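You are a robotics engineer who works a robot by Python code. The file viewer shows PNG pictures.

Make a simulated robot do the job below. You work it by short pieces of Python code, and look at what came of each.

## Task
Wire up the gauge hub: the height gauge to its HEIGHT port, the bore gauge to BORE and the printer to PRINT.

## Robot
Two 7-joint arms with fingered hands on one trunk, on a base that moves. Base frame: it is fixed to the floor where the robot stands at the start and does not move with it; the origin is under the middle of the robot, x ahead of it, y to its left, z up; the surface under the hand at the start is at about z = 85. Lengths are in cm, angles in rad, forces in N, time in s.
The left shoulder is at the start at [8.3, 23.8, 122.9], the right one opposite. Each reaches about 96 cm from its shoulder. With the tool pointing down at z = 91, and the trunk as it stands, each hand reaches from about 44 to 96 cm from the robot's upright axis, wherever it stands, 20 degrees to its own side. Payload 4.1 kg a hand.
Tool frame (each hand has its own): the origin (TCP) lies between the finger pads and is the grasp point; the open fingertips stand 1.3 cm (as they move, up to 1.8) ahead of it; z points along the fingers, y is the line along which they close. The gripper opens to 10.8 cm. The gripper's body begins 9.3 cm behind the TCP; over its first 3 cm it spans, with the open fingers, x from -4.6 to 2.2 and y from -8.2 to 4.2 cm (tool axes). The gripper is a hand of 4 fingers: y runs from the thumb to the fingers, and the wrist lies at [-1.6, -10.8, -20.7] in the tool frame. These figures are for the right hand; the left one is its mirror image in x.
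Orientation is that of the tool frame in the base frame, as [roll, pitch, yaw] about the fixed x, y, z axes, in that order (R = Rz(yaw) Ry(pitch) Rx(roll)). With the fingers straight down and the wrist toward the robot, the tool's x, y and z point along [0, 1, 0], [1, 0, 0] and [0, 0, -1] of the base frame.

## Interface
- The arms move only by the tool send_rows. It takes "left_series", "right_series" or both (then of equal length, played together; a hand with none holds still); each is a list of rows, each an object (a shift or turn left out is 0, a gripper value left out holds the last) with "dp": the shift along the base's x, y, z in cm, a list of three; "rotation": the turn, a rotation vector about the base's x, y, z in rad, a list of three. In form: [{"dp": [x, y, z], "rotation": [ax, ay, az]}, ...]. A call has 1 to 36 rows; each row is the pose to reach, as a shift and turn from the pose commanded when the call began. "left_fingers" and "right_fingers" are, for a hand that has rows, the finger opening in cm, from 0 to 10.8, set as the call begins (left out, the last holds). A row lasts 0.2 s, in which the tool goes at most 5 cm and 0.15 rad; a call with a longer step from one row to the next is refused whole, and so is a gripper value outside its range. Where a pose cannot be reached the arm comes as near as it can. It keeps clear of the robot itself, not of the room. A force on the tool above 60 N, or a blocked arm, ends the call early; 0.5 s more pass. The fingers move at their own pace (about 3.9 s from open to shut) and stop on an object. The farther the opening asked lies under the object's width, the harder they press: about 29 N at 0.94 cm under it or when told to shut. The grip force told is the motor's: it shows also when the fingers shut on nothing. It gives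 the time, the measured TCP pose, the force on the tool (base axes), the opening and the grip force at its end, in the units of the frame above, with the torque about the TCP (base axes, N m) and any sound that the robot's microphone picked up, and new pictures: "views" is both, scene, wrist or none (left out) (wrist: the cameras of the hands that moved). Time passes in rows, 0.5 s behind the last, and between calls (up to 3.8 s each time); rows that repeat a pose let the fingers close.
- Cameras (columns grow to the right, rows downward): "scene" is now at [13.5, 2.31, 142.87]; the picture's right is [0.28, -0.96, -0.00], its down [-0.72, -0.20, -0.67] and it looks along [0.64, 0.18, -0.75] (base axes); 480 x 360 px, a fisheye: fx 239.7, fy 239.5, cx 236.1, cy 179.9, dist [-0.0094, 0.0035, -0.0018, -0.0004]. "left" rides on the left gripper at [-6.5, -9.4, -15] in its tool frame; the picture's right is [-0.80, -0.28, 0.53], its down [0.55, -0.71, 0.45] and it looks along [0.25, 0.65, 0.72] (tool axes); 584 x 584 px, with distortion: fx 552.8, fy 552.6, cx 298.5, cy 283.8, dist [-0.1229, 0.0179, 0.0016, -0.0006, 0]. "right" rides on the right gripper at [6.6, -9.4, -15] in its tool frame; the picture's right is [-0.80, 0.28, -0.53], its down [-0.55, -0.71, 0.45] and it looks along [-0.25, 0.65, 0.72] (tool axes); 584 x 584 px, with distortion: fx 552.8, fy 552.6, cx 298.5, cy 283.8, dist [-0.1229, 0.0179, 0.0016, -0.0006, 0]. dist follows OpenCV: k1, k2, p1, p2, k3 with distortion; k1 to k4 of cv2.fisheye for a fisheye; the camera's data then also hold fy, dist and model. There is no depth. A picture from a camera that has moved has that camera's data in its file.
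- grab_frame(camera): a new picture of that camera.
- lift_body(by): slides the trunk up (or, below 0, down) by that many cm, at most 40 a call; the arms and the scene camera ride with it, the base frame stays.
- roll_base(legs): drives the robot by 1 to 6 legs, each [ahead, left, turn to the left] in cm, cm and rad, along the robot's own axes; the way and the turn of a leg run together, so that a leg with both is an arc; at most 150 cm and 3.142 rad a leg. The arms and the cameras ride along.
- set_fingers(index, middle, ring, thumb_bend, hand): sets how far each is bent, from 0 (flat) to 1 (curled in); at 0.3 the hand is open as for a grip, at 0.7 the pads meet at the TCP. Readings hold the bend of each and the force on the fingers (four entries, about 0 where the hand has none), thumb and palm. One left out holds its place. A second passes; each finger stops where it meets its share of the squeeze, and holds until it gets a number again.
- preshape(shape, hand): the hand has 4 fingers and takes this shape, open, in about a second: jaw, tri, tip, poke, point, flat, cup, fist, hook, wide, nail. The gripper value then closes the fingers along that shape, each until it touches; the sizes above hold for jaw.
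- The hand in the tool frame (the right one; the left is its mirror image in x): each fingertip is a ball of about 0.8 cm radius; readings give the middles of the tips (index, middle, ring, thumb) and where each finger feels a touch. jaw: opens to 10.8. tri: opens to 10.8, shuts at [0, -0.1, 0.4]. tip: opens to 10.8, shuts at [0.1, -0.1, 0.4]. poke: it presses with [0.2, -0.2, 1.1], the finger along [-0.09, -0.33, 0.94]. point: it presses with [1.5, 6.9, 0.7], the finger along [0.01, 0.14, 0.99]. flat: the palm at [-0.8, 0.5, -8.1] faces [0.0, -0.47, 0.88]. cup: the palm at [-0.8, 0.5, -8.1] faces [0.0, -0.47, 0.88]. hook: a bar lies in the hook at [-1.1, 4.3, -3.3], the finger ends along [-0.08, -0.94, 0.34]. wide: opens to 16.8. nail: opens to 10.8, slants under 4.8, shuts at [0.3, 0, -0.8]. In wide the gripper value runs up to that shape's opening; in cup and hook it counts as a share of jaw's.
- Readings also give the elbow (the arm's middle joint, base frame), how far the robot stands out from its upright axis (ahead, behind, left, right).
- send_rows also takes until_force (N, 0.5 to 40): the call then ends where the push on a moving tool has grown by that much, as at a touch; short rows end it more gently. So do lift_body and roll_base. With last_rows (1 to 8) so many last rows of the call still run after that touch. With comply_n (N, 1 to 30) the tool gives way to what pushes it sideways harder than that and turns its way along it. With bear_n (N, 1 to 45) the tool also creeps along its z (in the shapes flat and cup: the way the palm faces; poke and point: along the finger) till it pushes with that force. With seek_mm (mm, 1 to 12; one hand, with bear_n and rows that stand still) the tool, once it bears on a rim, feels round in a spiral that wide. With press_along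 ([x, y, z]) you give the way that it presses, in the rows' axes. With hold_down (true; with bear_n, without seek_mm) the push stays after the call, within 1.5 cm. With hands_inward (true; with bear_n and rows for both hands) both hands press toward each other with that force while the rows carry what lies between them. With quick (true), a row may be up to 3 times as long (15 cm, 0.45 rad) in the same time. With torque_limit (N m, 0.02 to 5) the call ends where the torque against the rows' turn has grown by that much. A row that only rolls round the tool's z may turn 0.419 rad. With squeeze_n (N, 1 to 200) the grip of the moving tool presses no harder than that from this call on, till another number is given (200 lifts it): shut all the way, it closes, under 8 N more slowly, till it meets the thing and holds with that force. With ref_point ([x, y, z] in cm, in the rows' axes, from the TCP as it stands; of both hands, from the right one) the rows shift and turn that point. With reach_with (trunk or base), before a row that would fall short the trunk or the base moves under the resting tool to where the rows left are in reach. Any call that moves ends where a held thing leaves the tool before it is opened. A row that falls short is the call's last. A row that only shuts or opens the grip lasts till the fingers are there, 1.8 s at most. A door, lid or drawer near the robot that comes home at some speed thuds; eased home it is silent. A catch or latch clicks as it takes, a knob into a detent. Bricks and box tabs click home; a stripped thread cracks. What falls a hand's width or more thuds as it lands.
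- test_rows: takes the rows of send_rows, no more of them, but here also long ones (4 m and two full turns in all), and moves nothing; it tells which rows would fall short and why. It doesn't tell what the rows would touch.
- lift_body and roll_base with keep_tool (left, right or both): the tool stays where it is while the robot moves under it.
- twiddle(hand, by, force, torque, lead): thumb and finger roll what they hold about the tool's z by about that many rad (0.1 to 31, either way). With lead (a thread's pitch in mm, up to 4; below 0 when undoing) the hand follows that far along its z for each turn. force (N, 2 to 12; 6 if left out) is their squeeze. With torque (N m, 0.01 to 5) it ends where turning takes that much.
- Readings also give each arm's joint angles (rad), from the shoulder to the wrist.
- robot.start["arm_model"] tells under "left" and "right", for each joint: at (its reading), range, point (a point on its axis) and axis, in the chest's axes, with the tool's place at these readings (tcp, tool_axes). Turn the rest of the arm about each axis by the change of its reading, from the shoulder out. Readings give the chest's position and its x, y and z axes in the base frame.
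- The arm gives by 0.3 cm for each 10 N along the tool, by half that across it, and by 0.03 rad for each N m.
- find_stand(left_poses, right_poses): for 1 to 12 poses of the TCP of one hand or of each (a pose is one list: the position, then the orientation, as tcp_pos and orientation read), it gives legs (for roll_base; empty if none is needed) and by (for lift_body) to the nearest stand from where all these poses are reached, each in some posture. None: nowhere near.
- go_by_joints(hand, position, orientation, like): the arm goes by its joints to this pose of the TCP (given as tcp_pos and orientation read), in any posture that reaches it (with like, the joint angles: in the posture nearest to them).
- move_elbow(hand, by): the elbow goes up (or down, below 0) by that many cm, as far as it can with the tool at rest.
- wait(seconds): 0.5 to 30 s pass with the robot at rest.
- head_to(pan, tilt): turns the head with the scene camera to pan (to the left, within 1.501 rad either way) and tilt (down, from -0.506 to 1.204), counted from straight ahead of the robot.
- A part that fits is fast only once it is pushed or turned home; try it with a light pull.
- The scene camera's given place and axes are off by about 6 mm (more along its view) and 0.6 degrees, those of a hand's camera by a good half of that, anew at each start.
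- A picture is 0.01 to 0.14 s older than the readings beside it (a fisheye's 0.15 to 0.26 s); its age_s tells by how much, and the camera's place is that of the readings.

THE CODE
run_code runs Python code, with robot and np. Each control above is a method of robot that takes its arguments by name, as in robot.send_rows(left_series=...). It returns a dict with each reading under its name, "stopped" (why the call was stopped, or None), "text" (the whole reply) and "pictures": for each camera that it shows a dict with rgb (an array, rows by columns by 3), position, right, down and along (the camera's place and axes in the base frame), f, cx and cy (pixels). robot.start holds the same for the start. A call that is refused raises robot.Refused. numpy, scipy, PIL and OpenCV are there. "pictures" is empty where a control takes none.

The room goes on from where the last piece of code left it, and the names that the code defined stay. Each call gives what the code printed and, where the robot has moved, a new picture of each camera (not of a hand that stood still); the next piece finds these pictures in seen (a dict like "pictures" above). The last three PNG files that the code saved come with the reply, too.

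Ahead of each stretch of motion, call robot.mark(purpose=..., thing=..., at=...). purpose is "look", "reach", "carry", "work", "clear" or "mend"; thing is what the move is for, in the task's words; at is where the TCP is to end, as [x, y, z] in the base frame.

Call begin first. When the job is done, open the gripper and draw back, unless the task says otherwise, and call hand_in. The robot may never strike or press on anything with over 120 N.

Request:
begin()

```text
The code runs in /workdir/runs/start0.
time_s: 0.0
left_tcp_pos: [59.46, 31.67, 107.58]
left_orientation: [-3.139, -0.002, 1.57]
left_contact_force: [0.0, 0.1, -0.1]
left_moment: [0.01, -0.03, -0.01]
left_grip_width: 10.75
left_grasp_force: 0.1
left_shape: jaw
left_bend: [0.3, 0.3, 0.3, 0.3]
left_finger forces: [0.0, 0.0, 0.0, 0.0, 0.0, 0.1]
left_fingertips: [[-0.87, 6.12, 0.38], [0.95, 6.19, 0.42], [2.8, 6.22, 0.04], [0.77, -6.11, 0.2]]
left_joint angles: [0.618, 0.77, -0.136, 2.246, 0.754, -1.944, 0.723]
left_elbow: [30.64, 48.08, 102.83]
right_tcp_pos: [49.31, -17.33, 110.1]
right_orientation: [3.142, 0.001, 1.572]
right_contact_force: [0.0, -0.2, -0.2]
right_moment: [-0.05, 0.02, 0.01]
right_grip_width: 10.78
right_grasp_force: 0.0
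right_shape: jaw
right_bend: [0.3, 0.3, 0.3, 0.3]
right_finger forces: [0.1, 0.0, 0.0, 0.1, 0.0, 0.0]
right_fingertips: [[0.99, 6.06, 0.46], [-1.02, 6.22, 0.38], [-2.81, 6.24, -0.01], [-0.7, -6.1, 0.18]]
right_joint angles: [1.182, 1.121, -0.693, 2.281, -1.983, 1.737, -1.876]
right_elbow: [35.58, -51.33, 123.65]
trunk travel left (down, up): [-73.1, 20.9]
robot x, y, heading: [-0.11, -0.08, 0.0]
stands out: [67.6, 28.9, 55.9, 59.1]
chest position: [0.41, 0.08, 122.36]
chest axes: [[1.0, 0.0, -0.0038], [0.0, 1.0, -0.0002], [0.0038, 0.0002, 1.0]]
head pan, tilt: [0.279, 0.838]
at 0 s; pictures: scene, right, left
```

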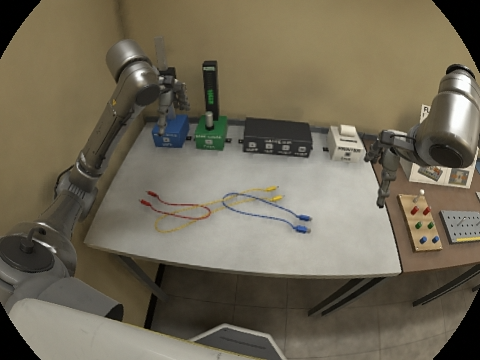

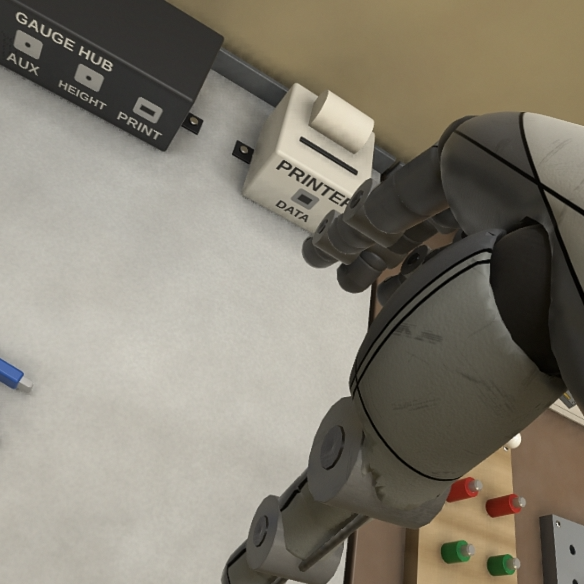

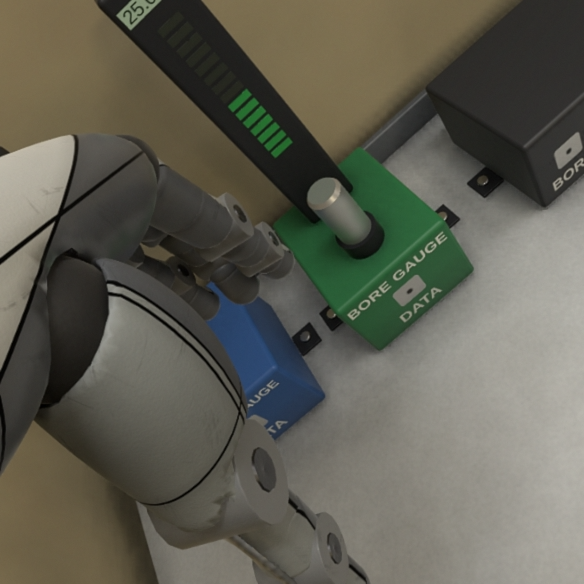

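```python
import numpy as np, cv2, os
from PIL import Image
print(os.getcwd(), os.listdir('.'))
S=robot.start
print(S.keys())
for k,p in S['pictures'].items():
    print(k,{a:(b if a!='rgb' else b.shape) for a,b in p.items()})
print(S['arm_model'])
def save(img,name,box=None,s=3):
    if box is not None:
        x0,y0,x1,y1=box; img=img[y0:y1,x0:x1]
    Image.fromarray(cv2.resize(img,None,fx=s,fy=s,interpolation=cv2.INTER_CUBIC)).save(name)
sc=S['pictures']['scene']
save(sc['rgb'],'a.png',(120,170,330,250),6)
save(sc['rgb'],'b.png',(130,40,380,170),5)
```

```text
/workdir/runs/start0 ['now.json', '.link', '.new', '.mark', '.shown', 'printed.txt', 'pics']
dict_keys(['stopped', 'text', 'time_s', 'left_tcp_pos', 'left_orientation', 'left_contact_force', 'left_moment', 'left_grip_width', 'left_grasp_force', 'left_shape', 'left_bend', 'left_finger forces', 'left_fingertips', 'left_joint angles', 'left_elbow', 'right_tcp_pos', 'right_orientation', 'right_contact_force', 'right_moment', 'right_grip_width', 'right_grasp_force', 'right_shape', 'right_bend', 'right_finger forces', 'right_fingertips', 'right_joint angles', 'right_elbow', 'trunk travel left (down, up)', 'robot x, y, heading', 'stands out', 'chest position', 'chest axes', 'head pan, tilt', 'pictures', 'arm_model'])
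scene {'position': array([ 13.5 ,   2.31, 142.87]), 'right': array([ 2.756e-01, -9.613e-01, -9.000e-04]), 'down': array([-0.7165, -0.2048, -0.6669]), 'along': array([ 0.6409,  0.1844, -0.7452]), 'f': 239.7, 'cx': 236.1, 'cy': 179.9, 'fy': 239.5, 'dist': array([-0.0094,  0.0035, -0.0018, -0.0004]), 'model': 'fisheye', 'age_s': 0.234, 'rgb': (360, 480, 3)}
right {'position': array([ 39.94, -10.9 , 125.13]), 'right': array([ 0.2829, -0.797 ,  0.5336]), 'down': array([-0.706 , -0.5496, -0.4467]), 'along': array([ 0.6493, -0.2504, -0.7182]), 'f': 552.8, 'cx': 298.5, 'cy': 283.8, 'fy': 552.6, 'dist': array([-0.1229,  0.0179,  0.0016, -0.0006,  0.    ]), 'model': 'radial', 'age_s': 0.112, 'rgb': (584, 584, 3)}
left {'position': array([ 50.09,  25.18, 122.72]), 'right': array([-0.2845, -0.7978, -0.5316]), 'down': array([-0.7064,  0.5494, -0.4463]), 'along': array([ 0.6481,  0.2485, -0.7199]), 'f': 552.8, 'cx': 298.5, 'cy': 283.8, 'fy': 552.6, 'dist': array([-0.1229,  0.0179,  0.0016, -0.0006,  0.    ]), 'model': 'radial', 'age_s': 0.117, 'rgb': (584, 584, 3)}
{'left': {'at': [0.6182, 0.77039, -0.13683, 2.24641, 0.75381, -1.94499, 0.72309], 'range': [[-1.15192, 2.96706], [-0.40143, 2.56563], [-2.56563, 2.56563], [0.03491, 2.51327], [-2.86234, 2.86234], [-2.00713, 2.00713], [-3.00197, 3.00197]], 'point': [[6.53, 16.55, 0.06], [7.79, 23.79, 0.45], [13.75, 31.23, -5.96], [30.31, 47.73, -19.44], [36.75, 42.28, -12.35], [47.64, 33.32, 6.29], [50.98, 33.32, 1.92]], 'axis': [[0.0011, -0.9553, -0.2957], [0.8128, -0.1714, 0.5567], [-0.5187, -0.6478, 0.558], [0.1516, -0.712, -0.6856], [-0.3322, 0.6166, -0.7138], [-0.5266, -0.749, -0.402], [-0.6069, 0.0002, 0.7948]], 'slides': [False, False, False, False, False, False, False], 'tcp': [58.6, 31.7, -14.33], 'tool_axes': [[0.001, 1.0, 0.0005],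 [1.0, -0.001, 0.0064], [0.0064, 0.0005, -1.0]]}, 'right': {'at': [1.18211, 1.12033, -0.69324, 2.28202, -1.98234, 1.7359, -1.87605], 'range': [[-1.15192, 2.96706], [-0.40143, 2.56563], [-2.56563, 2.56563], [0.03491, 2.51327], [-2.86234, 2.86234], [-2.00713, 2.00713], [-3.00197, 3.00197]], 'point': [[6.53, -16.59, 0.05], [8.54, -23.55, 1.35], [15.79, -32.45, 1.02], [34.99, -51.41, 1.47], [39.42, -42.14, 5.47], [37.52, -19.06, 8.66], [40.86, -19.06, 4.29]], 'axis': [[-0.0011, -0.9554, 0.2954], [-0.3757, -0.2733, -0.8855], [0.6312, -0.7751, -0.0285], [-0.2819, -0.2635, 0.9226], [0.1355, 0.941, 0.3102], [-0.7578, 0.3001, -0.5794], [0.6073, -0.0003, -0.7944]], 'slides': [False, False, False, False, False, False, False], 'tcp': [48.48, -17.45, -11.96], 'tool_axes': [[-0.0002, 1.0, -0.0005], [1.0, 0.0002, 0.0069], [0.0069, -0.0005, -1.0]]}}
at 0 s; pictures: a.png, b.png
```

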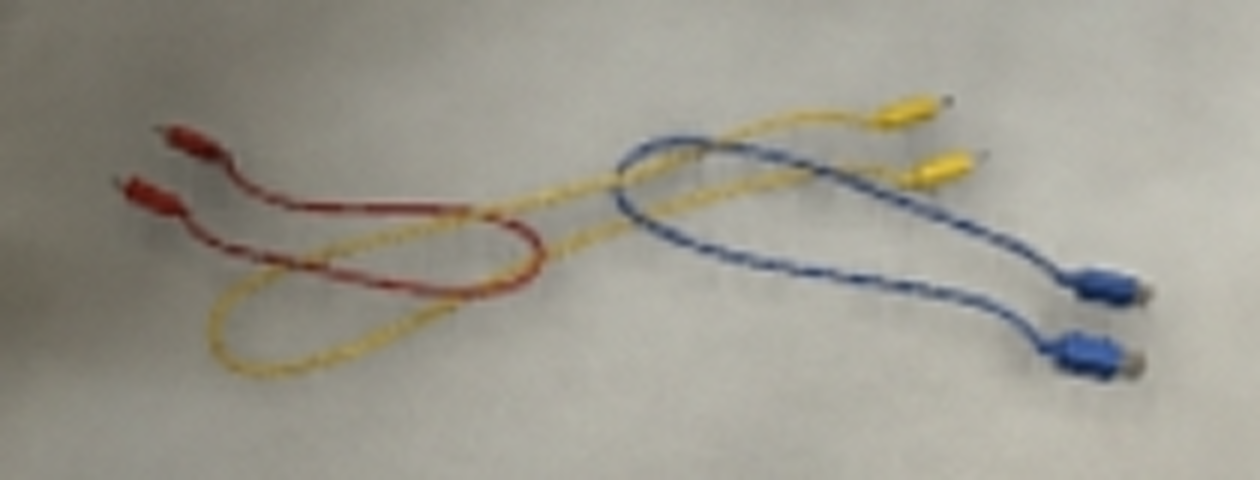

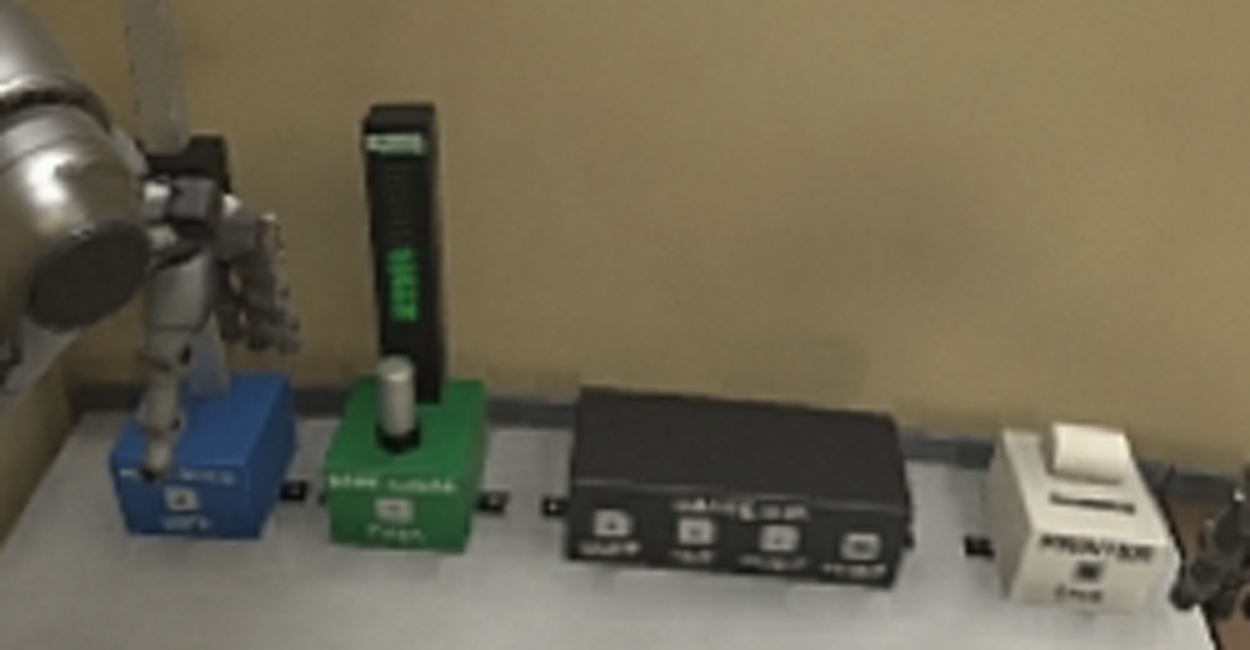

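```python
from scipy.spatial.transform import Rotation as Rot
np.set_printoptions(precision=2,suppress=True,linewidth=160)
def KK(p): return np.array([[p['f'],0,p['cx']],[0,p.get('fy',p['f']),p['cy']],[0,0,1.]])
def Rc(p): return np.stack([p['right'],p['down'],p['along']],1).astype(float)
def ray(p,u,v):
    pt=np.array([[[u,v]]],float)
    if p['model']=='fisheye': n=cv2.fisheye.undistortPoints(pt,KK(p),np.array(p['dist'],float))[0,0]
    else: n=cv2.undistortPointsIter(pt,KK(p),np.array(p['dist'],float),None,None,(3,50,1e-9))[0,0] if hasattr(cv2,'undistortPointsIter') else cv2.undistortPoints(pt,KK(p),np.array(p['dist'],float))[0,0]
    d=Rc(p)@np.array([n[0],n[1],1.]); return d/np.linalg.norm(d)
def onz(p,u,v,z):
    d=ray(p,u,v); o=np.array(p['position'],float); return o+d*(z-o[2])/d[2]
def onplane(p,u,v,p0,n):
    d=ray(p,u,v); o=np.array(p['position'],float); return o+d*np.dot(np.array(p0)-o,n)/np.dot(d,n)
def proj(p,X):
    X=np.atleast_2d(np.array(X,float)); c=(X-p['position'])@Rc(p)
    x=c[:,0]/c[:,2]; y=c[:,1]/c[:,2]; r2=x*x+y*y; D=p['dist']
    if p['model']=='fisheye':
        r=np.sqrt(r2)+1e-12; th=np.arctan(r); td=th*(1+D[0]*th**2+D[1]*th**4+D[2]*th**6+D[3]*th**8); xd=x*td/r; yd=y*td/r
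    else:
        k=1+D[0]*r2+D[1]*r2**2+D[4]*r2**3
        xd=x*k+2*D[2]*x*y+D[3]*(r2+2*x*x); yd=y*k+D[2]*(r2+2*y*y)+2*D[3]*x*y
    return np.stack([p['f']*xd+p['cx'],p['fy']*yd+p['cy']],1)
def tri(obs):
    A=np.zeros((3,3)); b=np.zeros(3)
    for p,u,v in obs:
        d=ray(p,u,v); M=np.eye(3)-np.outer(d,d); A+=M; b+=M@p['position']
    X=np.linalg.solve(A,b)
    return X,[float(np.linalg.norm(np.cross(X-p['position'],ray(p,u,v)))) for p,u,v in obs]
P0=S['pictures']
R0=P0['right']; L0=P0['left']
print('HEIGHT',tri([(R0,90,78),(sc,130+779/5-.4,40+538/5-.4)]))
print('AUX',tri([(R0,28,44),(sc,130+696/5-.4,40+531/5-.4)]))
print('PRINT',tri([(R0,148,110),(sc,130+860/5-.4,40+546/5-.4)]))
print('printer',tri([(R0,304,199),(sc,130+1088/5-.4,40+572/5-.4)]))
print('BORE',tri([(L0,568,151),(sc,130+612/5-.4,40+524/5-.4)]))
print('boreg',tri([(L0,409,290),(sc,130+395/5-.4,40+509/5-.4)]))
for nm,(u,v) in dict(r1=(190,141),r2=(150,195),y1=(908,111),y2=(945,169),b1=(1105,287),b2=(1090,355)).items():
    print(nm,onz(sc,120+u/6-.4,170+v/6-.4,85.8))
for u,v in [(84,243),(400,275),(145,122),(378,140)]: print(onz(sc,u,v,85))
save(R0['rgb'],'a.png',(0,0,240,170),5)
save(R0['rgb'],'b.png',(220,70,400,250),6)
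save(L0['rgb'],'c.png',(320,100,584,360),4)
```

```text
HEIGHT (array([81.56,  3.17, 86.88]), [0.3160751291074557, 0.316075129107469])
AUX (array([79.91,  9.14, 87.41]), [0.283850600079154, 0.28385060007913415])
PRINT (array([82.91, -2.85, 86.6 ]), [0.31021578504179864, 0.3102157850417805])
printer (array([ 87.47, -21.52,  85.31]), [0.36793124537176175, 0.36793124537174127])
BORE (array([74.84, 14.46, 91.03]), [0.15786149800796556, 0.1578614980079549])
boreg (array([71.69, 28.7 , 91.87]), [0.03544432865916401, 0.03544432865915673])
r1 [49.75 40.82 85.8 ]
r2 [45.88 41.2  85.8 ]
y1 [62.27  5.03 85.8 ]
y2 [59.01  2.49 85.8 ]
b1 [53.94 -6.4  85.8 ]
b2 [49.95 -6.14 85.8 ]
[25.87 53.91 85.  ]
[ 41.03 -38.53  85.  ]
[85.87 66.19 85.  ]
[104.08 -38.22  85.  ]
at 0 s; pictures: a.png, b.png, c.png
```

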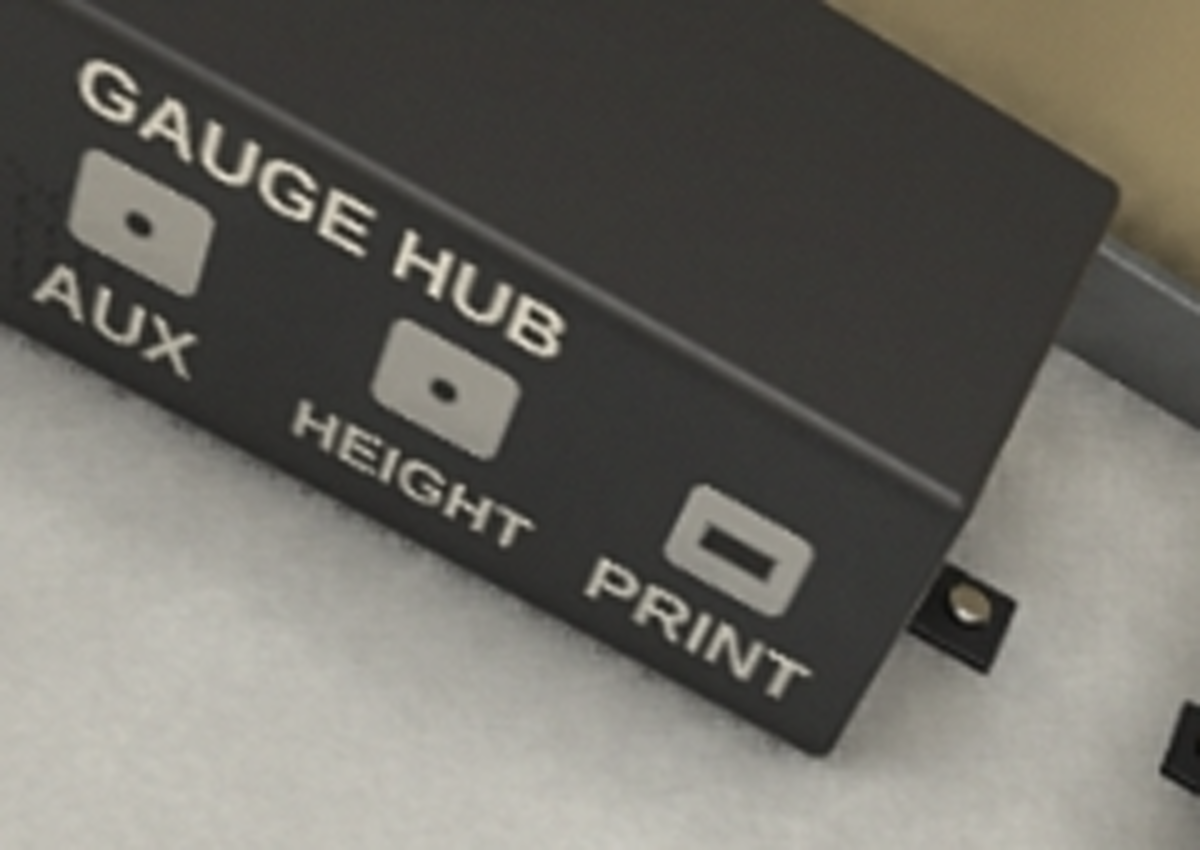

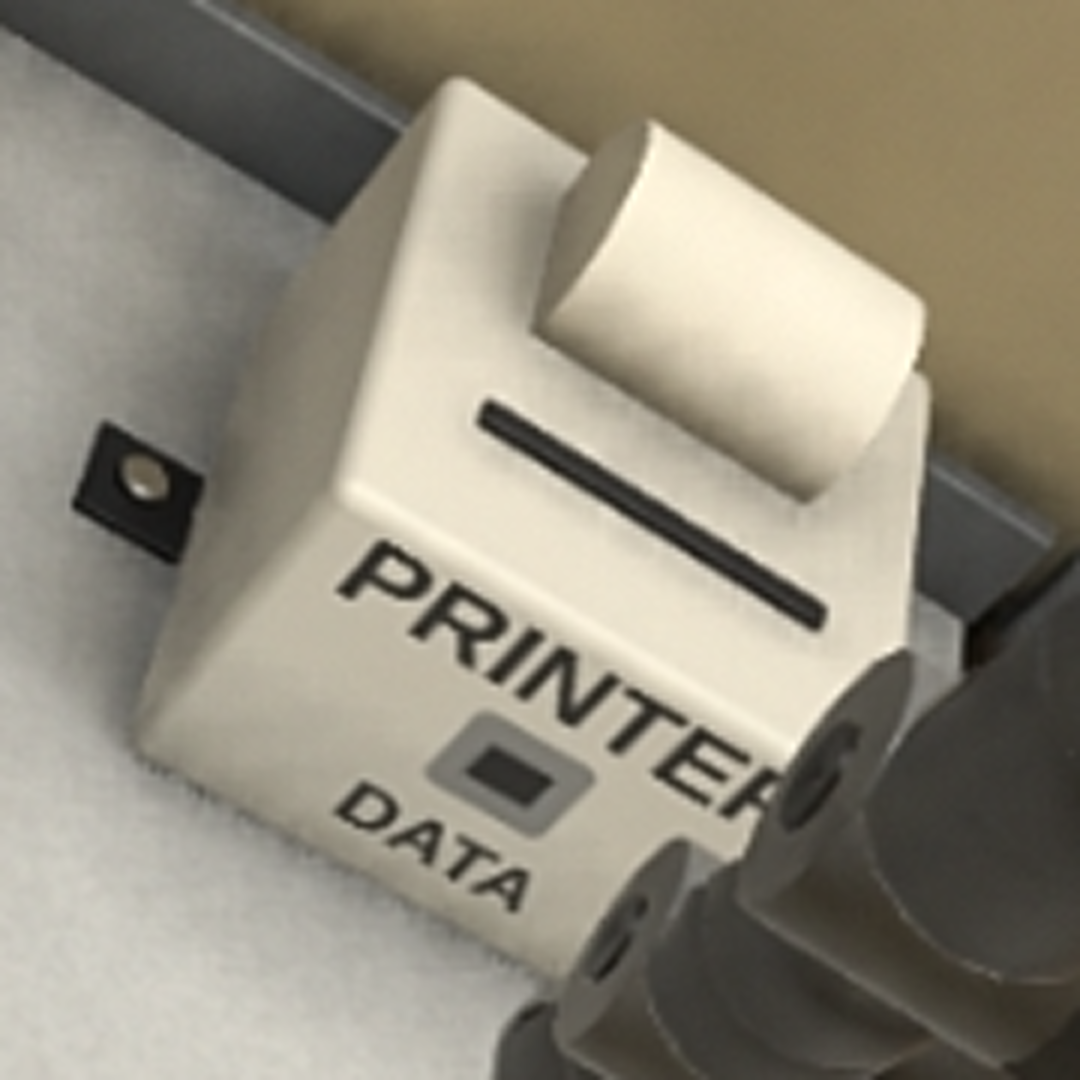

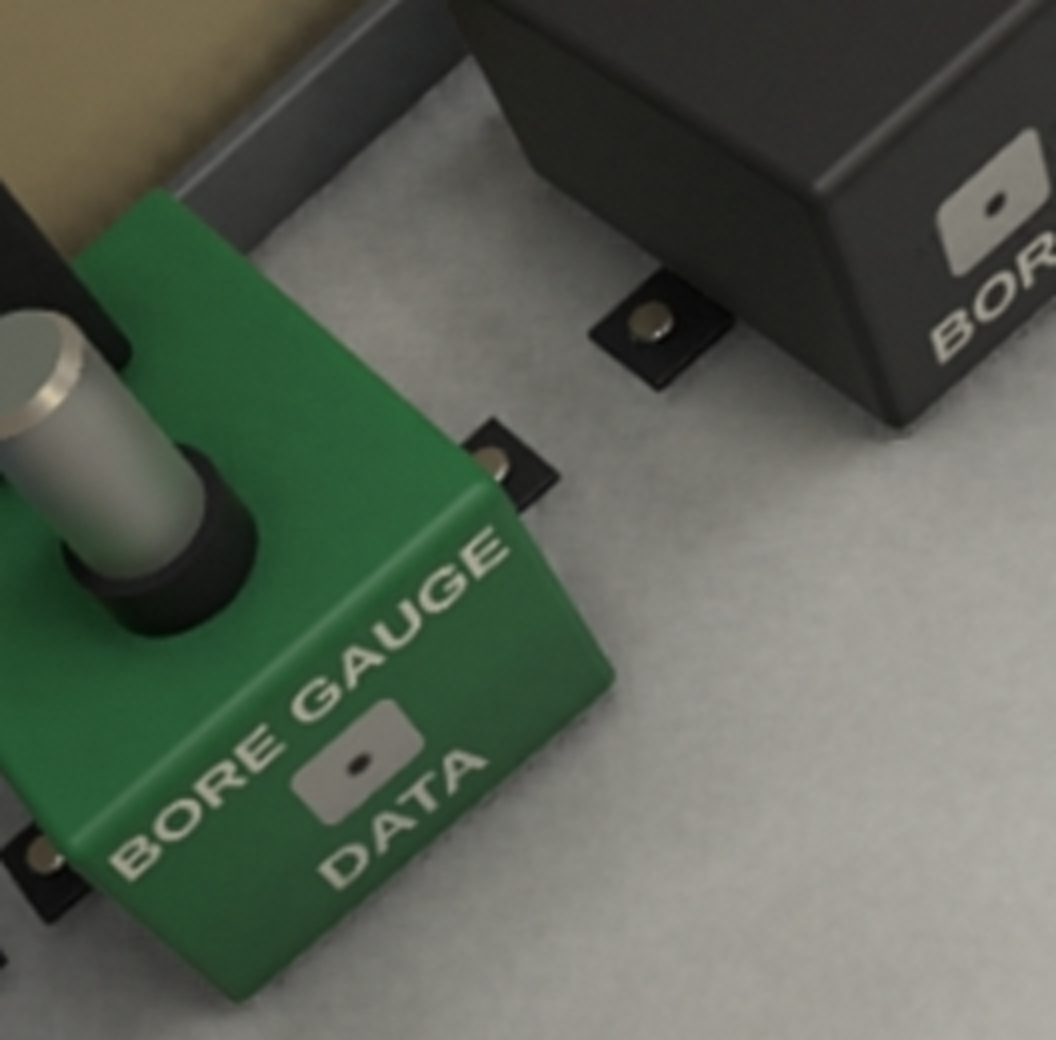

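```python
def px(box,s,u,v): return (box[0]+(u+.5)/s-.5, box[1]+(v+.5)/s-.5)
def face(p,a,b,z=85):
    A=onz(p,*a,z);B=onz(p,*b,z); d=B-A; d/=np.linalg.norm(d); n=np.array([-d[1],d[0],0]); 
    print('face',A,B,'len',np.linalg.norm(B-A),'normal yaw deg',np.degrees(np.arctan2(n[1],n[0]))); return A,n
A,n=face(R0,px((0,0),5,0,326),px((0,0),5,825,760))
for nm,uv in dict(AUX=(139,223),HEIGHT=(443,389),PRINT=(738,554)).items(): print(nm,onplane(R0,*px((0,0),5,*uv),A,n))
print('top',onplane(R0,*px((0,0),5,962,503),A,n),onplane(R0,*px((0,0),5,60,0),A,n))
A,n=face(R0,px((220,70),6,137,750),px((220,70),6,555,982))
print('printer',onplane(R0,*px((220,70),6,510,778),A,n),onplane(R0,*px((220,70),6,345,493),A,n))
A,n=face(L0,px((320,100),4,238,1002),px((320,100),4,617,680))
print('bore',onplane(L0,*px((320,100),4,360,764),A,n),onplane(L0,*px((320,100),4,490,480),A,n),onplane(L0,*px((320,100),4,75,845),A,n))
A,n=face(L0,px((320,100),4,900,432),px((320,100),4,1054,298))
print('BORE',onplane(L0,*px((320,100),4,996,205),A,n),onplane(L0,*px((320,100),4,818,192),A,n))
A,n=face(L0,(278,438),(327,396))
A,n=face(sc,px((130,40),5,127,534),px((130,40),5,262,538))
print('height',onplane(sc,*px((130,40),5,180,499),A,n))
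# top-down rectification of the scene picture
def ortho(p,x0,x1,y0,y1,z,res=12):
    xs=np.arange(x1,x0,-1/res); ys=np.arange(y1,y0,-1/res)
    X,Y=np.meshgrid(xs,ys,indexing='ij'); P=np.stack([X.ravel(),Y.ravel(),np.full(X.size,z)],1)
    uv=proj(p,P).astype(np.float32).reshape(*X.shape,2)
    im=cv2.remap(p['rgb'],uv[...,0],uv[...,1],cv2.INTER_CUBIC)
    st=10 if x1-x0>30 else (2 if x1-x0>12 else 1)
    for x in range(int(np.ceil(x0/st))*st,int(x1)+1,st):
        r=int(round((x1-x)*res)); cv2.line(im,(0,r),(12,r),(255,0,255),1); cv2.putText(im,str(x),(14,r+4),0,.45,(255,0,255),1)
        for y in range(int(np.ceil(y0/st))*st,int(y1)+1,st):
            c=int(round((y1-y)*res)); cv2.circle(im,(c,r),1,(255,0,255),-1)
    for y in range(int(np.ceil(y0/st))*st,int(y1)+1,st):
        c=int(round((y1-y)*res)); cv2.putText(im,str(y),(c-8,12),0,.45,(255,0,255),1)
    return im
def avg(cam,n=6):
    ps=[]
    for i in range(n):
        r=robot.grab_frame(camera=cam); ps.append(r['pictures'][cam])
    p=dict(ps[-1]); p['rgb']=np.mean([q['rgb'].astype(float) for q in ps],0).round().astype(np.uint8); return p
sc0=avg('scene',8)
Image.fromarray(ortho(sc0,25,100,-40,65,85.5,12)).save('a.png')
save(sc0['rgb'],'b.png',None,3)
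print(robot.grab_frame(camera='scene')['text'])
```

```text
face [77.61 10.16 85.  ] [80.64 -6.62 85.  ] len 17.050251096519336 normal yaw deg 10.258512444411187
AUX [77.96  8.23 88.84]
HEIGHT [79.    2.46 88.78]
PRINT [80.06 -3.39 88.68]
top [80.6  -6.39 92.36] [77.57 10.36 92.38]
face [ 82.07 -15.48  85.  ] [ 83.5  -24.17  85.  ] len 8.80596004176492 normal yaw deg 9.337166257713866
printer [ 82.94 -20.78  88.75] [ 82.06 -15.43  92.23]
face [73.18 33.94 85.  ] [74.77 24.22 85.  ] len 9.850713130235876 normal yaw deg 9.244877857358516
bore [73.98 29.04 88.53] [74.77 24.22 92.38] [73.23 33.68 92.28]
face [76.   16.99 85.  ] [76.62 13.05 85.  ] len 3.9913582307614117 normal yaw deg 8.997376863527922
BORE [76.51 13.72 88.62] [76.02 16.86 92.33]
face [71.1  44.96 85.  ] [72.1  39.54 85.  ] len 5.509784699205937 normal yaw deg 10.431829433920283
face [71.47 51.99 85.  ] [73.65 40.97 85.  ] len 11.236113918088316 normal yaw deg 11.18295204363609
height [72.5  46.81 88.64]
taken
at 0 s; pictures: a.png, b.png
```

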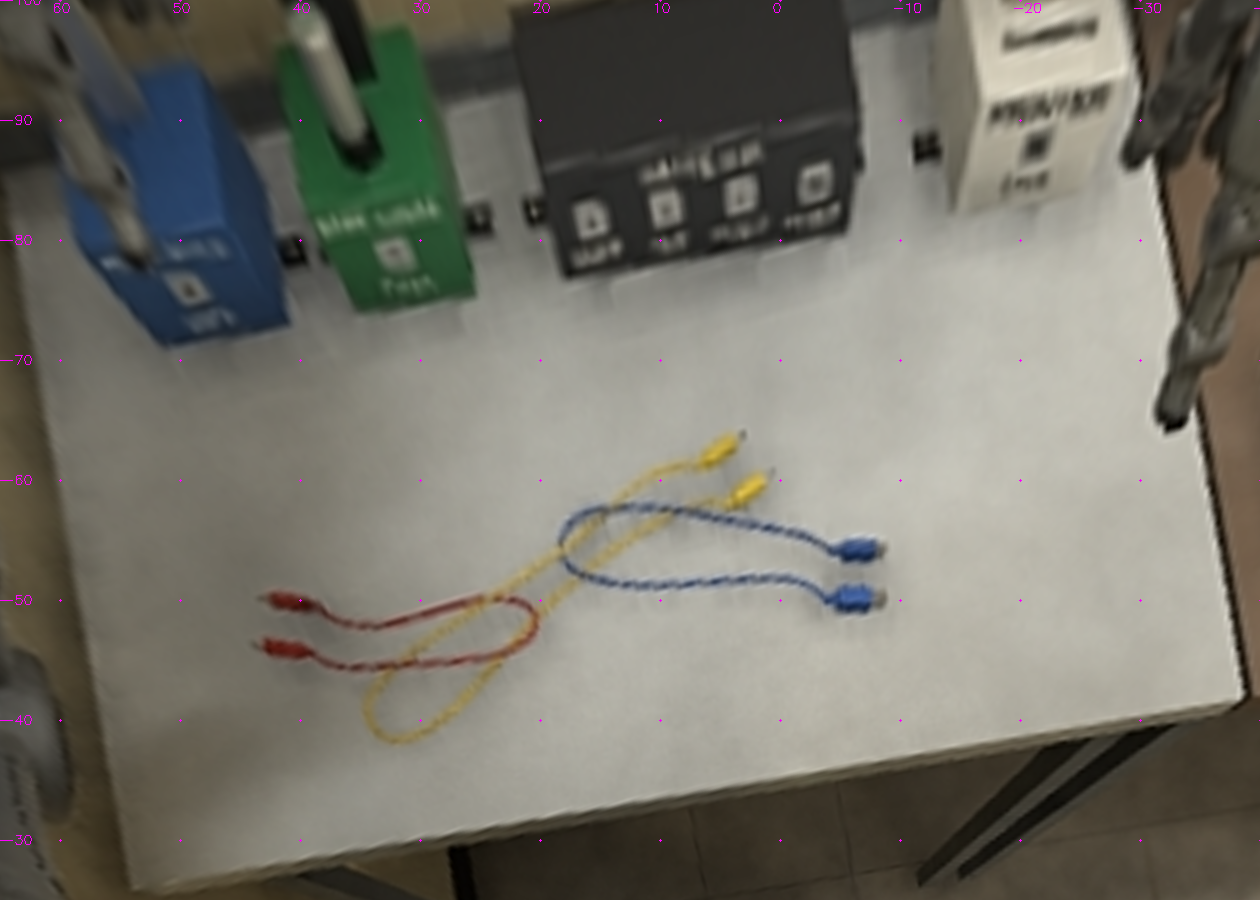

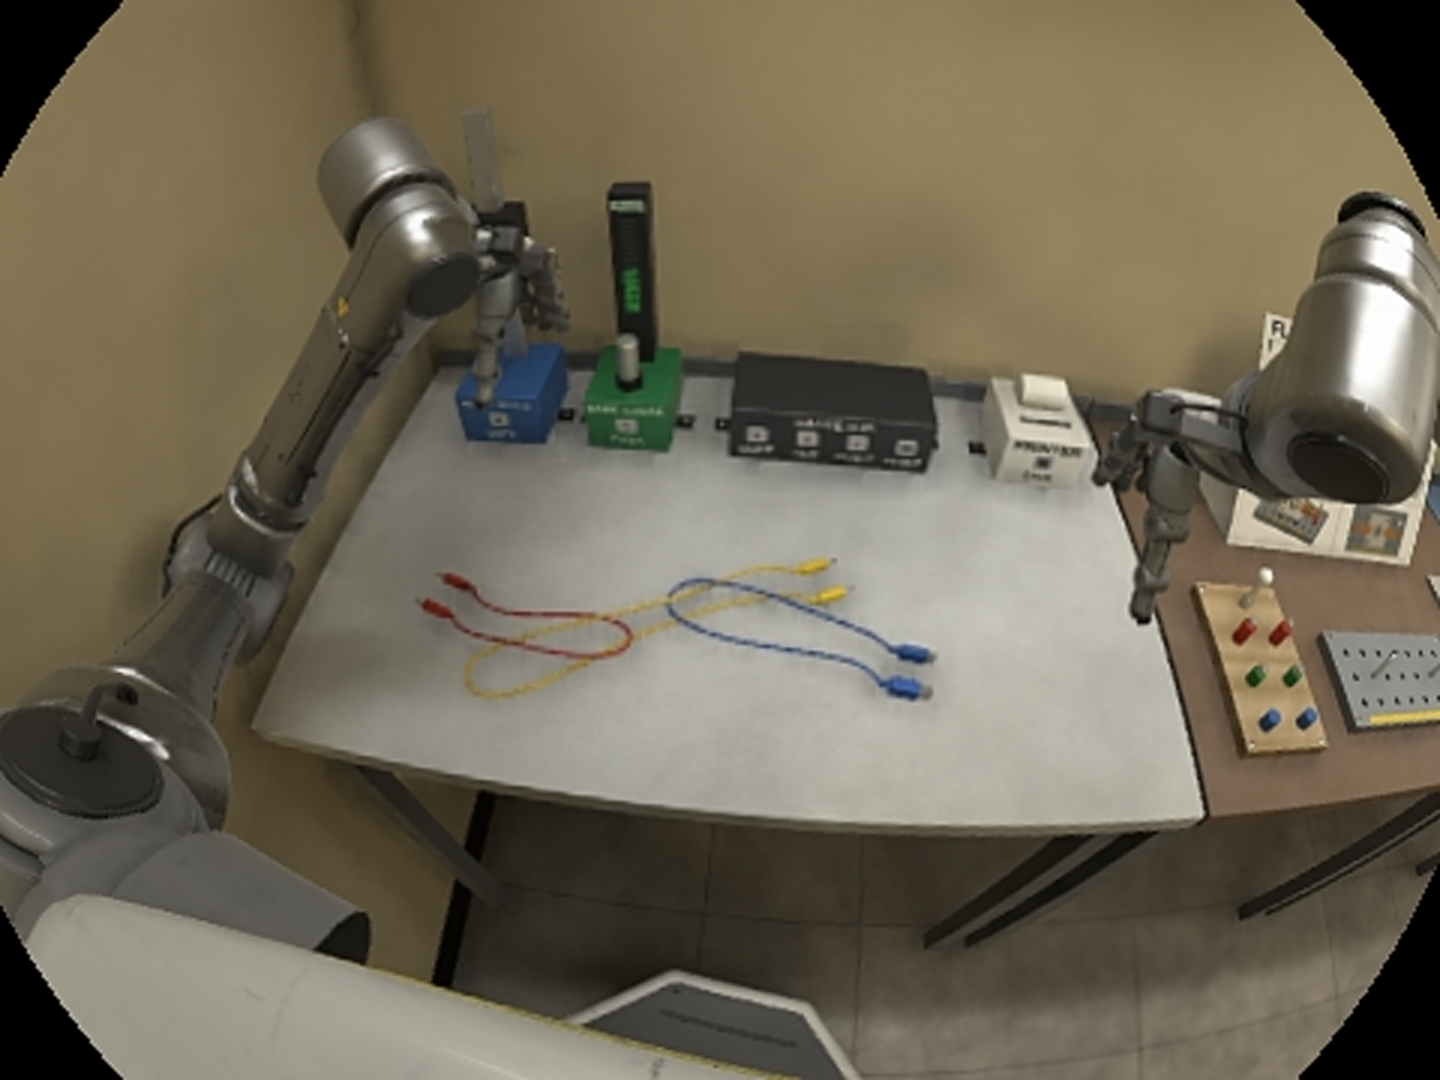

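```python
for u,v in [(494,797),(470,890),(448,985)]: print('skirt',onz(sc0,u/3,v/3,0))
for u,v in [(432,366),(443,366),(252,727)]: print('tbl',onz(sc0,u/3,v/3,85))
from scipy.optimize import least_squares
AM=S['arm_model']
def fk_chest(h,q):
    m=AM[h]; R=np.eye(3); t=np.zeros(3); pts=[]
    for i in range(7):
        a=np.array(m['axis'][i]); a=a/np.linalg.norm(a); p=np.array(m['point'][i])
        pts.append(R@p+t)
        th=q[i]-m['at'][i]; Kx=np.array([[0,-a[2],a[1]],[a[2],0,-a[0]],[-a[1],a[0],0]])
        Ri=np.eye(3)+np.sin(th)*Kx+(1-np.cos(th))*Kx@Kx
        t=R@(p-Ri@p)+t; R=R@Ri
    return R@np.array(m['tcp'])+t, R@np.array(m['tool_axes']).T, np.array(pts)
def fk(h,q,cp,cR):
    p,R,pts=fk_chest(h,q); return cR@p+cp, cR@R, pts@cR.T+cp
cp0=np.array(S['chest position']); cR0=np.array(S['chest axes']).T
for h in ('left','right'):
    p,R,pts=fk(h,S[h+'_joint angles'],cp0,cR0); print(p,Rot.from_matrix(R).as_euler('xyz'),pts[3])
def Rz(a): return Rot.from_euler('z',a).as_matrix()
def graspR(h,head,tilt,roll=0,side=1):
    # head: heading of the plug (deg); tilt: fingers lean toward the plug's tip; side=1 index toward the tip
    s=side*(1 if h=='right' else -1); t=np.radians(tilt)
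    z=np.array([np.sin(t),0,-np.cos(t)]); x=s*np.array([np.cos(t),0,np.sin(t)]); y=np.cross(z,x)
    return Rz(np.radians(head))@Rot.from_euler('x',np.radians(roll)).as_matrix()@np.stack([x,y,z],1)
def ik(h,p,R,q0,cp=cp0,cR=cR0,w=0.02,marg=0.03):
    rg=np.array(AM[h]['range']); lo=rg[:,0]+marg; hi=rg[:,1]-marg
    q0=np.clip(q0,lo+1e-3,hi-1e-3)
    def f(q):
        a,B,_=fk(h,q,cp,cR); return np.r_[a-p,30*Rot.from_matrix(B@R.T).as_rotvec(),w*(q-q0)]
    r=least_squares(f,q0,bounds=(lo,hi),max_nfev=60); return r.x,np.linalg.norm(r.fun[:6])
rng=np.random.default_rng(0)
def iks(h,p,R,n=10,**k):
    rg=np.array(AM[h]['range']); out=[]
    for i in range(n):
        q0=np.array(S[h+'_joint angles']) if i==0 else rng.uniform(rg[:,0],rg[:,1])*0.7+0.3*rg.mean(1)
        q,e=ik(h,np.array(p,float),R,q0,**k)
        if e<0.1: out.append((min(np.min(q-rg[:,0]),np.min(rg[:,1]-q)),q))
    out.sort(key=lambda a:-a[0]); return out
T=dict(r1=([50,41,86],85),r2=([46,41.3,86],87),y1=([62.4,5,86],-55),y2=([59.2,2.5,86],-52),b1=([54.2,-6.6,86],-90),b2=([50.1,-6.2,86],-90),
 hg=([69,45.3,88.7],10),bg=([72,28.7,88.7],10),BORE=([74.7,13.6,88.7],10),HEIGHT=([77,2.1,88.7],10),PRINT=([78,-3.7,88.7],10),pr=([81,-21.1,88.7],10))
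import time; t0=time.time()
for nm,(p,hd) in T.items():
    for h in ('left','right'):
        o=iks(h,p,graspR(h,hd,35),n=5)
        print(nm,h,len(o),(round(o[0][0],2),o[0][1],fk(h,o[0][1],cp0,cR0)[2][3]) if o else '')
print(time.time()-t0)
```

```text
skirt [52.6 61.4  0. ]
skirt [31.32 57.85  0.  ]
skirt [10.68 54.28  0.  ]
tbl [85.78 66.71 85.  ]
tbl [86.11 64.82 85.  ]
tbl [26.07 54.06 85.  ]
[ 58.98  31.77 107.81] [3.14 0.   1.57] [ 30.64  47.8  102.78]
[ 48.89 -17.44 110.23] [3.14 0.   1.57] [ 35.39 -51.35 123.72]
r1 left 4 (np.float64(0.28), array([ 1.56,  0.84, -2.29,  1.37, -1.22,  1.53,  0.73]), array([ 43.25,  40.74, 127.38]))
r1 right 5 (np.float64(0.14), array([ 1.43, -0.26, -1.45,  1.04, -2.62,  1.03, -0.93]), array([ 39.68,  -2.53, 113.78]))
r2 left 5 (np.float64(0.03), array([ 0.64, -0.35,  0.77,  1.49, -1.48, -1.98,  2.53]), array([29.06, 10.35, 93.48]))
r2 right 3 (np.float64(0.09), array([ 0.95, -0.31, -1.43,  1.25,  0.05, -1.23,  2.15]), array([32.95, -5.04, 99.94]))
y1 left 5 (np.float64(0.54), array([ 0.31,  0.14, -0.63,  1.9 , -0.25, -1.38,  1.56]), array([21.35, 26.69, 86.72]))
y1 right 0 
y2 left 4 (np.float64(0.52), array([ 0.28,  0.12, -0.73,  1.94, -0.35, -1.47,  1.67]), array([20.22, 25.75, 86.25]))
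y2 right 3 (np.float64(0.03), array([ 1.49, -0.17, -1.78,  0.42, -1.63,  1.98,  0.38]), array([ 41.7 ,  -5.1 , 115.17]))
b1 left 4 (np.float64(0.5), array([ 0.32,  0.18, -0.77,  2.02,  0.11, -1.27,  1.2 ]), array([21.63, 27.71, 86.92]))
b1 right 2 (np.float64(0.03), array([ 1.4 ,  0.16, -1.74,  0.7 , -1.24,  1.98,  0.99]), array([ 45.9 , -17.3 , 114.96]))
b2 left 4 (np.float64(0.4), array([ 0.23,  0.18, -0.81,  2.12,  0.04, -1.31,  1.2 ]), array([18.29, 27.99, 85.81]))
b2 right 3 (np.float64(0.15), array([ 1.71,  0.1 , -2.42,  1.01, -0.54,  1.59,  0.92]), array([ 46.15, -13.02, 124.44]))
hg left 5 (np.float64(0.53), array([ 1.34,  1.09, -1.71,  1.51, -2.33,  1.37, -0.22]), array([ 37.37,  49.45, 124.68]))
hg right 0 
bg left 5 (np.float64(0.25), array([ 0.58,  0.08, -0.26,  1.4 , -0.61, -1.76,  2.15]), array([31.11, 24.01, 91.94]))
bg right 0 
BORE left 5 (np.float64(0.24), array([ 0.76, -0.15, -0.29,  1.07, -0.72, -1.77,  2.33]), array([34.04, 13.65, 96.18]))
BORE right 4 (np.float64(0.07), array([ 1.18, -0.34, -0.97,  0.53,  0.01, -1.61,  2.68]), array([ 36.69,  -2.55, 107.28]))
HEIGHT left 5 (np.float64(0.4), array([ 1.58,  0.  , -1.91,  0.51, -1.87,  1.51, -0.27]), array([ 44.86,  10.15, 119.52]))
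HEIGHT right 5 (np.float64(0.53), array([ 1.52,  0.13, -1.64,  0.84, -2.25,  1.46, -0.37]), array([ 46.28, -14.85, 119.52]))
PRINT left 0 
PRINT right 5 (np.float64(0.28), array([ 0.83, -0.12, -0.52,  1.02, -0.48, -1.61,  2.27]), array([ 35.81, -13.53,  97.96]))
pr left 0 
pr right 3 (np.float64(0.63), array([ 1.5 ,  0.59, -1.79,  1.12, -2.23,  1.22, -0.39]), array([ 46.49, -32.09, 123.43]))
9.288948774337769
at 0 s; pictures: none, as the robot has not moved
```

```python
def chest(dx,dy,yaw,dz):
    return np.array([dx,dy,dz])+Rz(yaw)@cp0, Rz(yaw)@cR0
rgL=np.array(AM['left']['range'])
def ikm(p,R,cp,cR,q0=np.array([.7,.4,-.4,1.6,-.3,-1.5,1.7])):
    # IK that also prefers distance from the limits
    lo=rgL[:,0]+.01; hi=rgL[:,1]-.01
    def f(q):
        a,B,pts=fk('left',q,cp,cR)
        m=np.minimum(q-lo,hi-q)
        return np.r_[3*(a-p),90*Rot.from_matrix(B@R.T).as_rotvec(),np.maximum(0,.55-m)**2*2,.02*(q-q0),0.03*max(0,102-pts[3][2])]
    r=least_squares(f,q0,bounds=(lo,hi),max_nfev=25)
    q=r.x; return q,np.linalg.norm(r.fun[:6])/3,np.minimum(q-lo,hi-q).min()
t0=time.time()
for st in [(0,-25,0,10),(8,-25,0,10),(8,-32,0,10),(8,-25,0,18),(4,-22,-.25,12),(12,-32,0,18),(8,-25,0,0)]:
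    cp,cR=chest(*st); s=''
    for nm,(p,hd) in T.items():
        q,e,m=ikm(np.array(p,float),graspR('left',hd,35),cp,cR)
        s+=f" {nm}:{m:.2f}{'!' if e>.1 else ''}/{fk('left',q,cp,cR)[2][3][2]:.0f}"
    print(st,s)
print(time.time()-t0)
def pose(p,R): return [float(a) for a in p]+[float(a) for a in Rot.from_matrix(R).as_euler('xyz')]
r=robot.find_stand(left_poses=[pose(p,graspR('left',hd,35)) for p,hd in T.values()]); print(r['text'])
for z in (15,25,35): print(onz(sc0,675/3,970/3,z),onz(sc0,812/3,1003/3,z),onz(sc0,570/3,1017/3,z))
print(onz(sc0,930/3,945/3,0),onz(sc0,1245/3,915/3,0),onz(sc0,497/3,905/3,0))
```

```text
(0, -25, 0, 10)  r1:0.29/105 r2:0.34/103 y1:0.70/102 y2:0.61/102 b1:0.52/102 b2:0.43/102 hg:0.90/107 bg:0.71/103 BORE:0.57/102 HEIGHT:0.47/104 PRINT:0.43/106 pr:0.00!/118
(8, -25, 0, 10)  r1:0.32/100 r2:0.29/99 y1:0.51/102 y2:0.44/103 b1:0.34/102 b2:0.28/105 hg:0.88/104 bg:0.57/102 BORE:0.41/99 HEIGHT:0.39/99 PRINT:0.35/100 pr:0.19/108
(8, -32, 0, 10)  r1:0.35/102 r2:0.36/101 y1:0.56/104 y2:0.48/104 b1:0.38/106 b2:0.30/107 hg:1.02/106 bg:0.71/102 BORE:0.49/100 HEIGHT:0.45/99 PRINT:0.41/99 pr:0.29/105
(8, -25, 0, 18)  r1:0.25/108 r2:0.29/107 y1:0.76/109 y2:0.70/109 b1:0.56/108 b2:0.50/110 hg:0.83/110 bg:0.68/107 BORE:0.59/106 HEIGHT:0.48/107 PRINT:0.40/108 pr:0.00!/119
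(4, -22, -0.25, 12)  r1:0.32/101 r2:0.38/101 y1:0.56/108 y2:0.49/108 b1:0.41/108 b2:0.37/110 hg:0.88/105 bg:0.61/102 BORE:0.41/100 HEIGHT:0.45/100 PRINT:0.40/101 pr:0.25/109
(12, -32, 0, 18)  r1:0.30/108 r2:0.33/107 y1:0.73/111 y2:0.67/111 b1:0.53/113 b2:0.48/115 hg:0.90/112 bg:0.66/109 BORE:0.64/105 HEIGHT:0.55/105 PRINT:0.49/105 pr:0.25/110
(8, -25, 0, 0)  r1:0.38/94 r2:0.38/94 y1:0.27/99 y2:0.18/97 b1:0.12/100 b2:0.04/99 hg:0.66/99 bg:0.35/94 BORE:0.36/89 HEIGHT:0.30/90 PRINT:0.26/92 pr:0.13/99
3.8243277072906494
legs: [[7.5, -15.0, 0.0], [0.0, 0.0, -0.524]]
by: 0.0
[27.85 12.4  15.  ] [ 27.95 -11.52  15.  ] [13.9  26.64 15.  ]
[26.73 11.61 25.  ] [ 26.82 -10.44  25.  ] [13.87 24.73 25.  ]
[25.6  10.83 35.  ] [25.69 -9.36 35.  ] [13.84 22.83 35.  ]
[ 45.7  -33.56   0.  ] [  59.31 -112.07    0.  ] [30.48 51.25  0.  ]
at 0 s; pictures: scene
```

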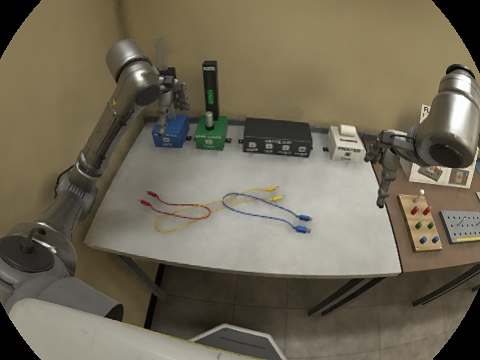

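```python
robot.mark(purpose='look',thing='the floor to the right of the robot',at=S['left_tcp_pos'])
r=robot.head_to(pan=-1.15,tilt=0.75)
save(r['pictures']['scene']['rgb'],'a.png',None,2)
```

```text
at 2 s; pictures: scene, a.png
```

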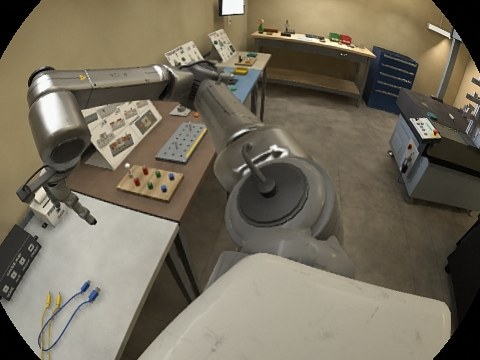

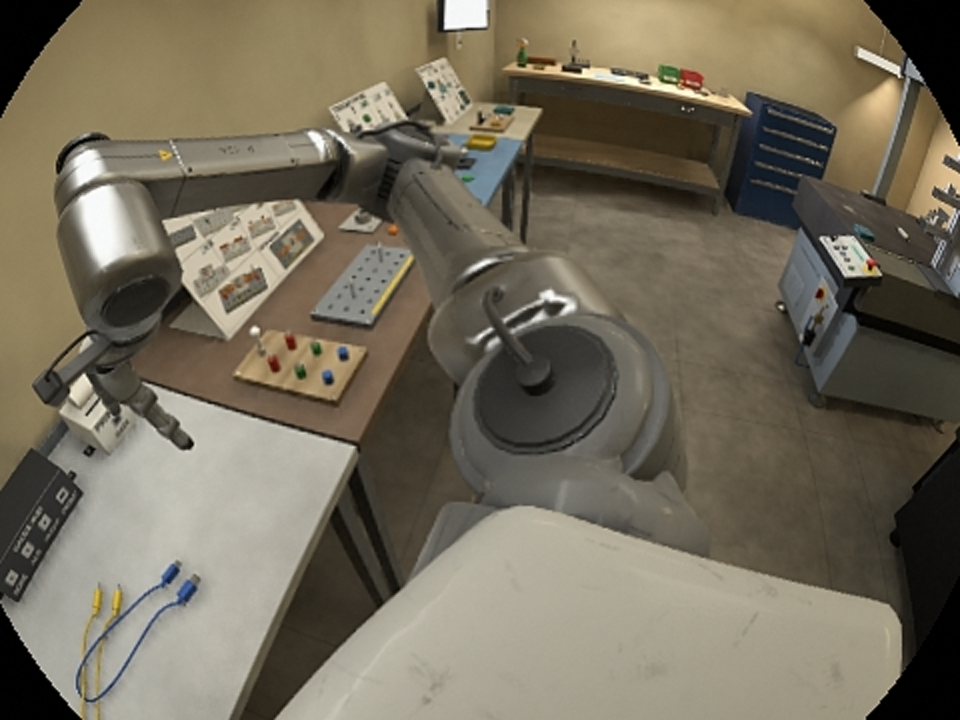

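```python
sc1=r['pictures']['scene']
L0=avg('left',6); R0=avg('right',6)
robot.mark(purpose='reach',thing='the cables of the gauge hub',at=[72,-11,119.6])
robot.head_to(pan=0.75,tilt=0.85)
r=robot.lift_body(by=12); print(r['stopped'])
r=robot.roll_base(legs=[[9.3,-22.9,-0.3]]); print(r['text'])
```

```text
None
time_s: 8.7
left_tcp_pos: [71.87, -10.77, 119.57]
left_orientation: [-3.14, 0.0, 1.272]
left_contact_force: [-0.1, 0.5, 1.0]
left_moment: [-0.02, 0.0, 0.01]
left_grip_width: 10.75
left_grasp_force: 0.1
left_shape: jaw
left_bend: [0.3, 0.3, 0.3, 0.3]
left_finger forces: [0.0, 0.1, 0.0, 0.0, 0.1, 0.0]
left_fingertips: [[-0.87, 6.12, 0.38], [0.95, 6.19, 0.42], [2.8, 6.22, 0.04], [0.77, -6.11, 0.2]]
left_joint angles: [0.616, 0.77, -0.136, 2.246, 0.752, -1.944, 0.721]
left_elbow: [48.9, 12.93, 115.03]
right_tcp_pos: [47.73, -54.87, 122.04]
right_orientation: [-3.14, 0.001, 1.272]
right_contact_force: [-0.1, 0.4, 0.9]
right_moment: [0.04, -0.01, 0.03]
right_grip_width: 10.78
right_grasp_force: 0.0
right_shape: jaw
right_bend: [0.3, 0.3, 0.3, 0.3]
right_finger forces: [0.0, 0.0, 0.1, 0.0, 0.1, 0.0]
right_fingertips: [[0.99, 6.06, 0.46], [-1.02, 6.22, 0.38], [-2.81, 6.24, -0.01], [-0.7, -6.1, 0.18]]
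right_joint angles: [1.18, 1.121, -0.695, 2.283, -1.984, 1.735, -1.874]
right_elbow: [24.39, -82.97, 135.8]
trunk travel left (down, up): [-85.2, 8.8]
robot x, y, heading: [5.66, -23.98, -0.3]
stands out: [67.6, 28.9, 55.9, 59.1]
chest position: [6.18, -23.75, 134.49]
chest axes: [[0.9558, -0.2939, -0.0037], [0.2939, 0.9558, -0.0003], [0.0036, -0.0009, 1.0]]
head pan, tilt: [0.75, 0.85]
at 9 s; pictures: scene, right, left
```

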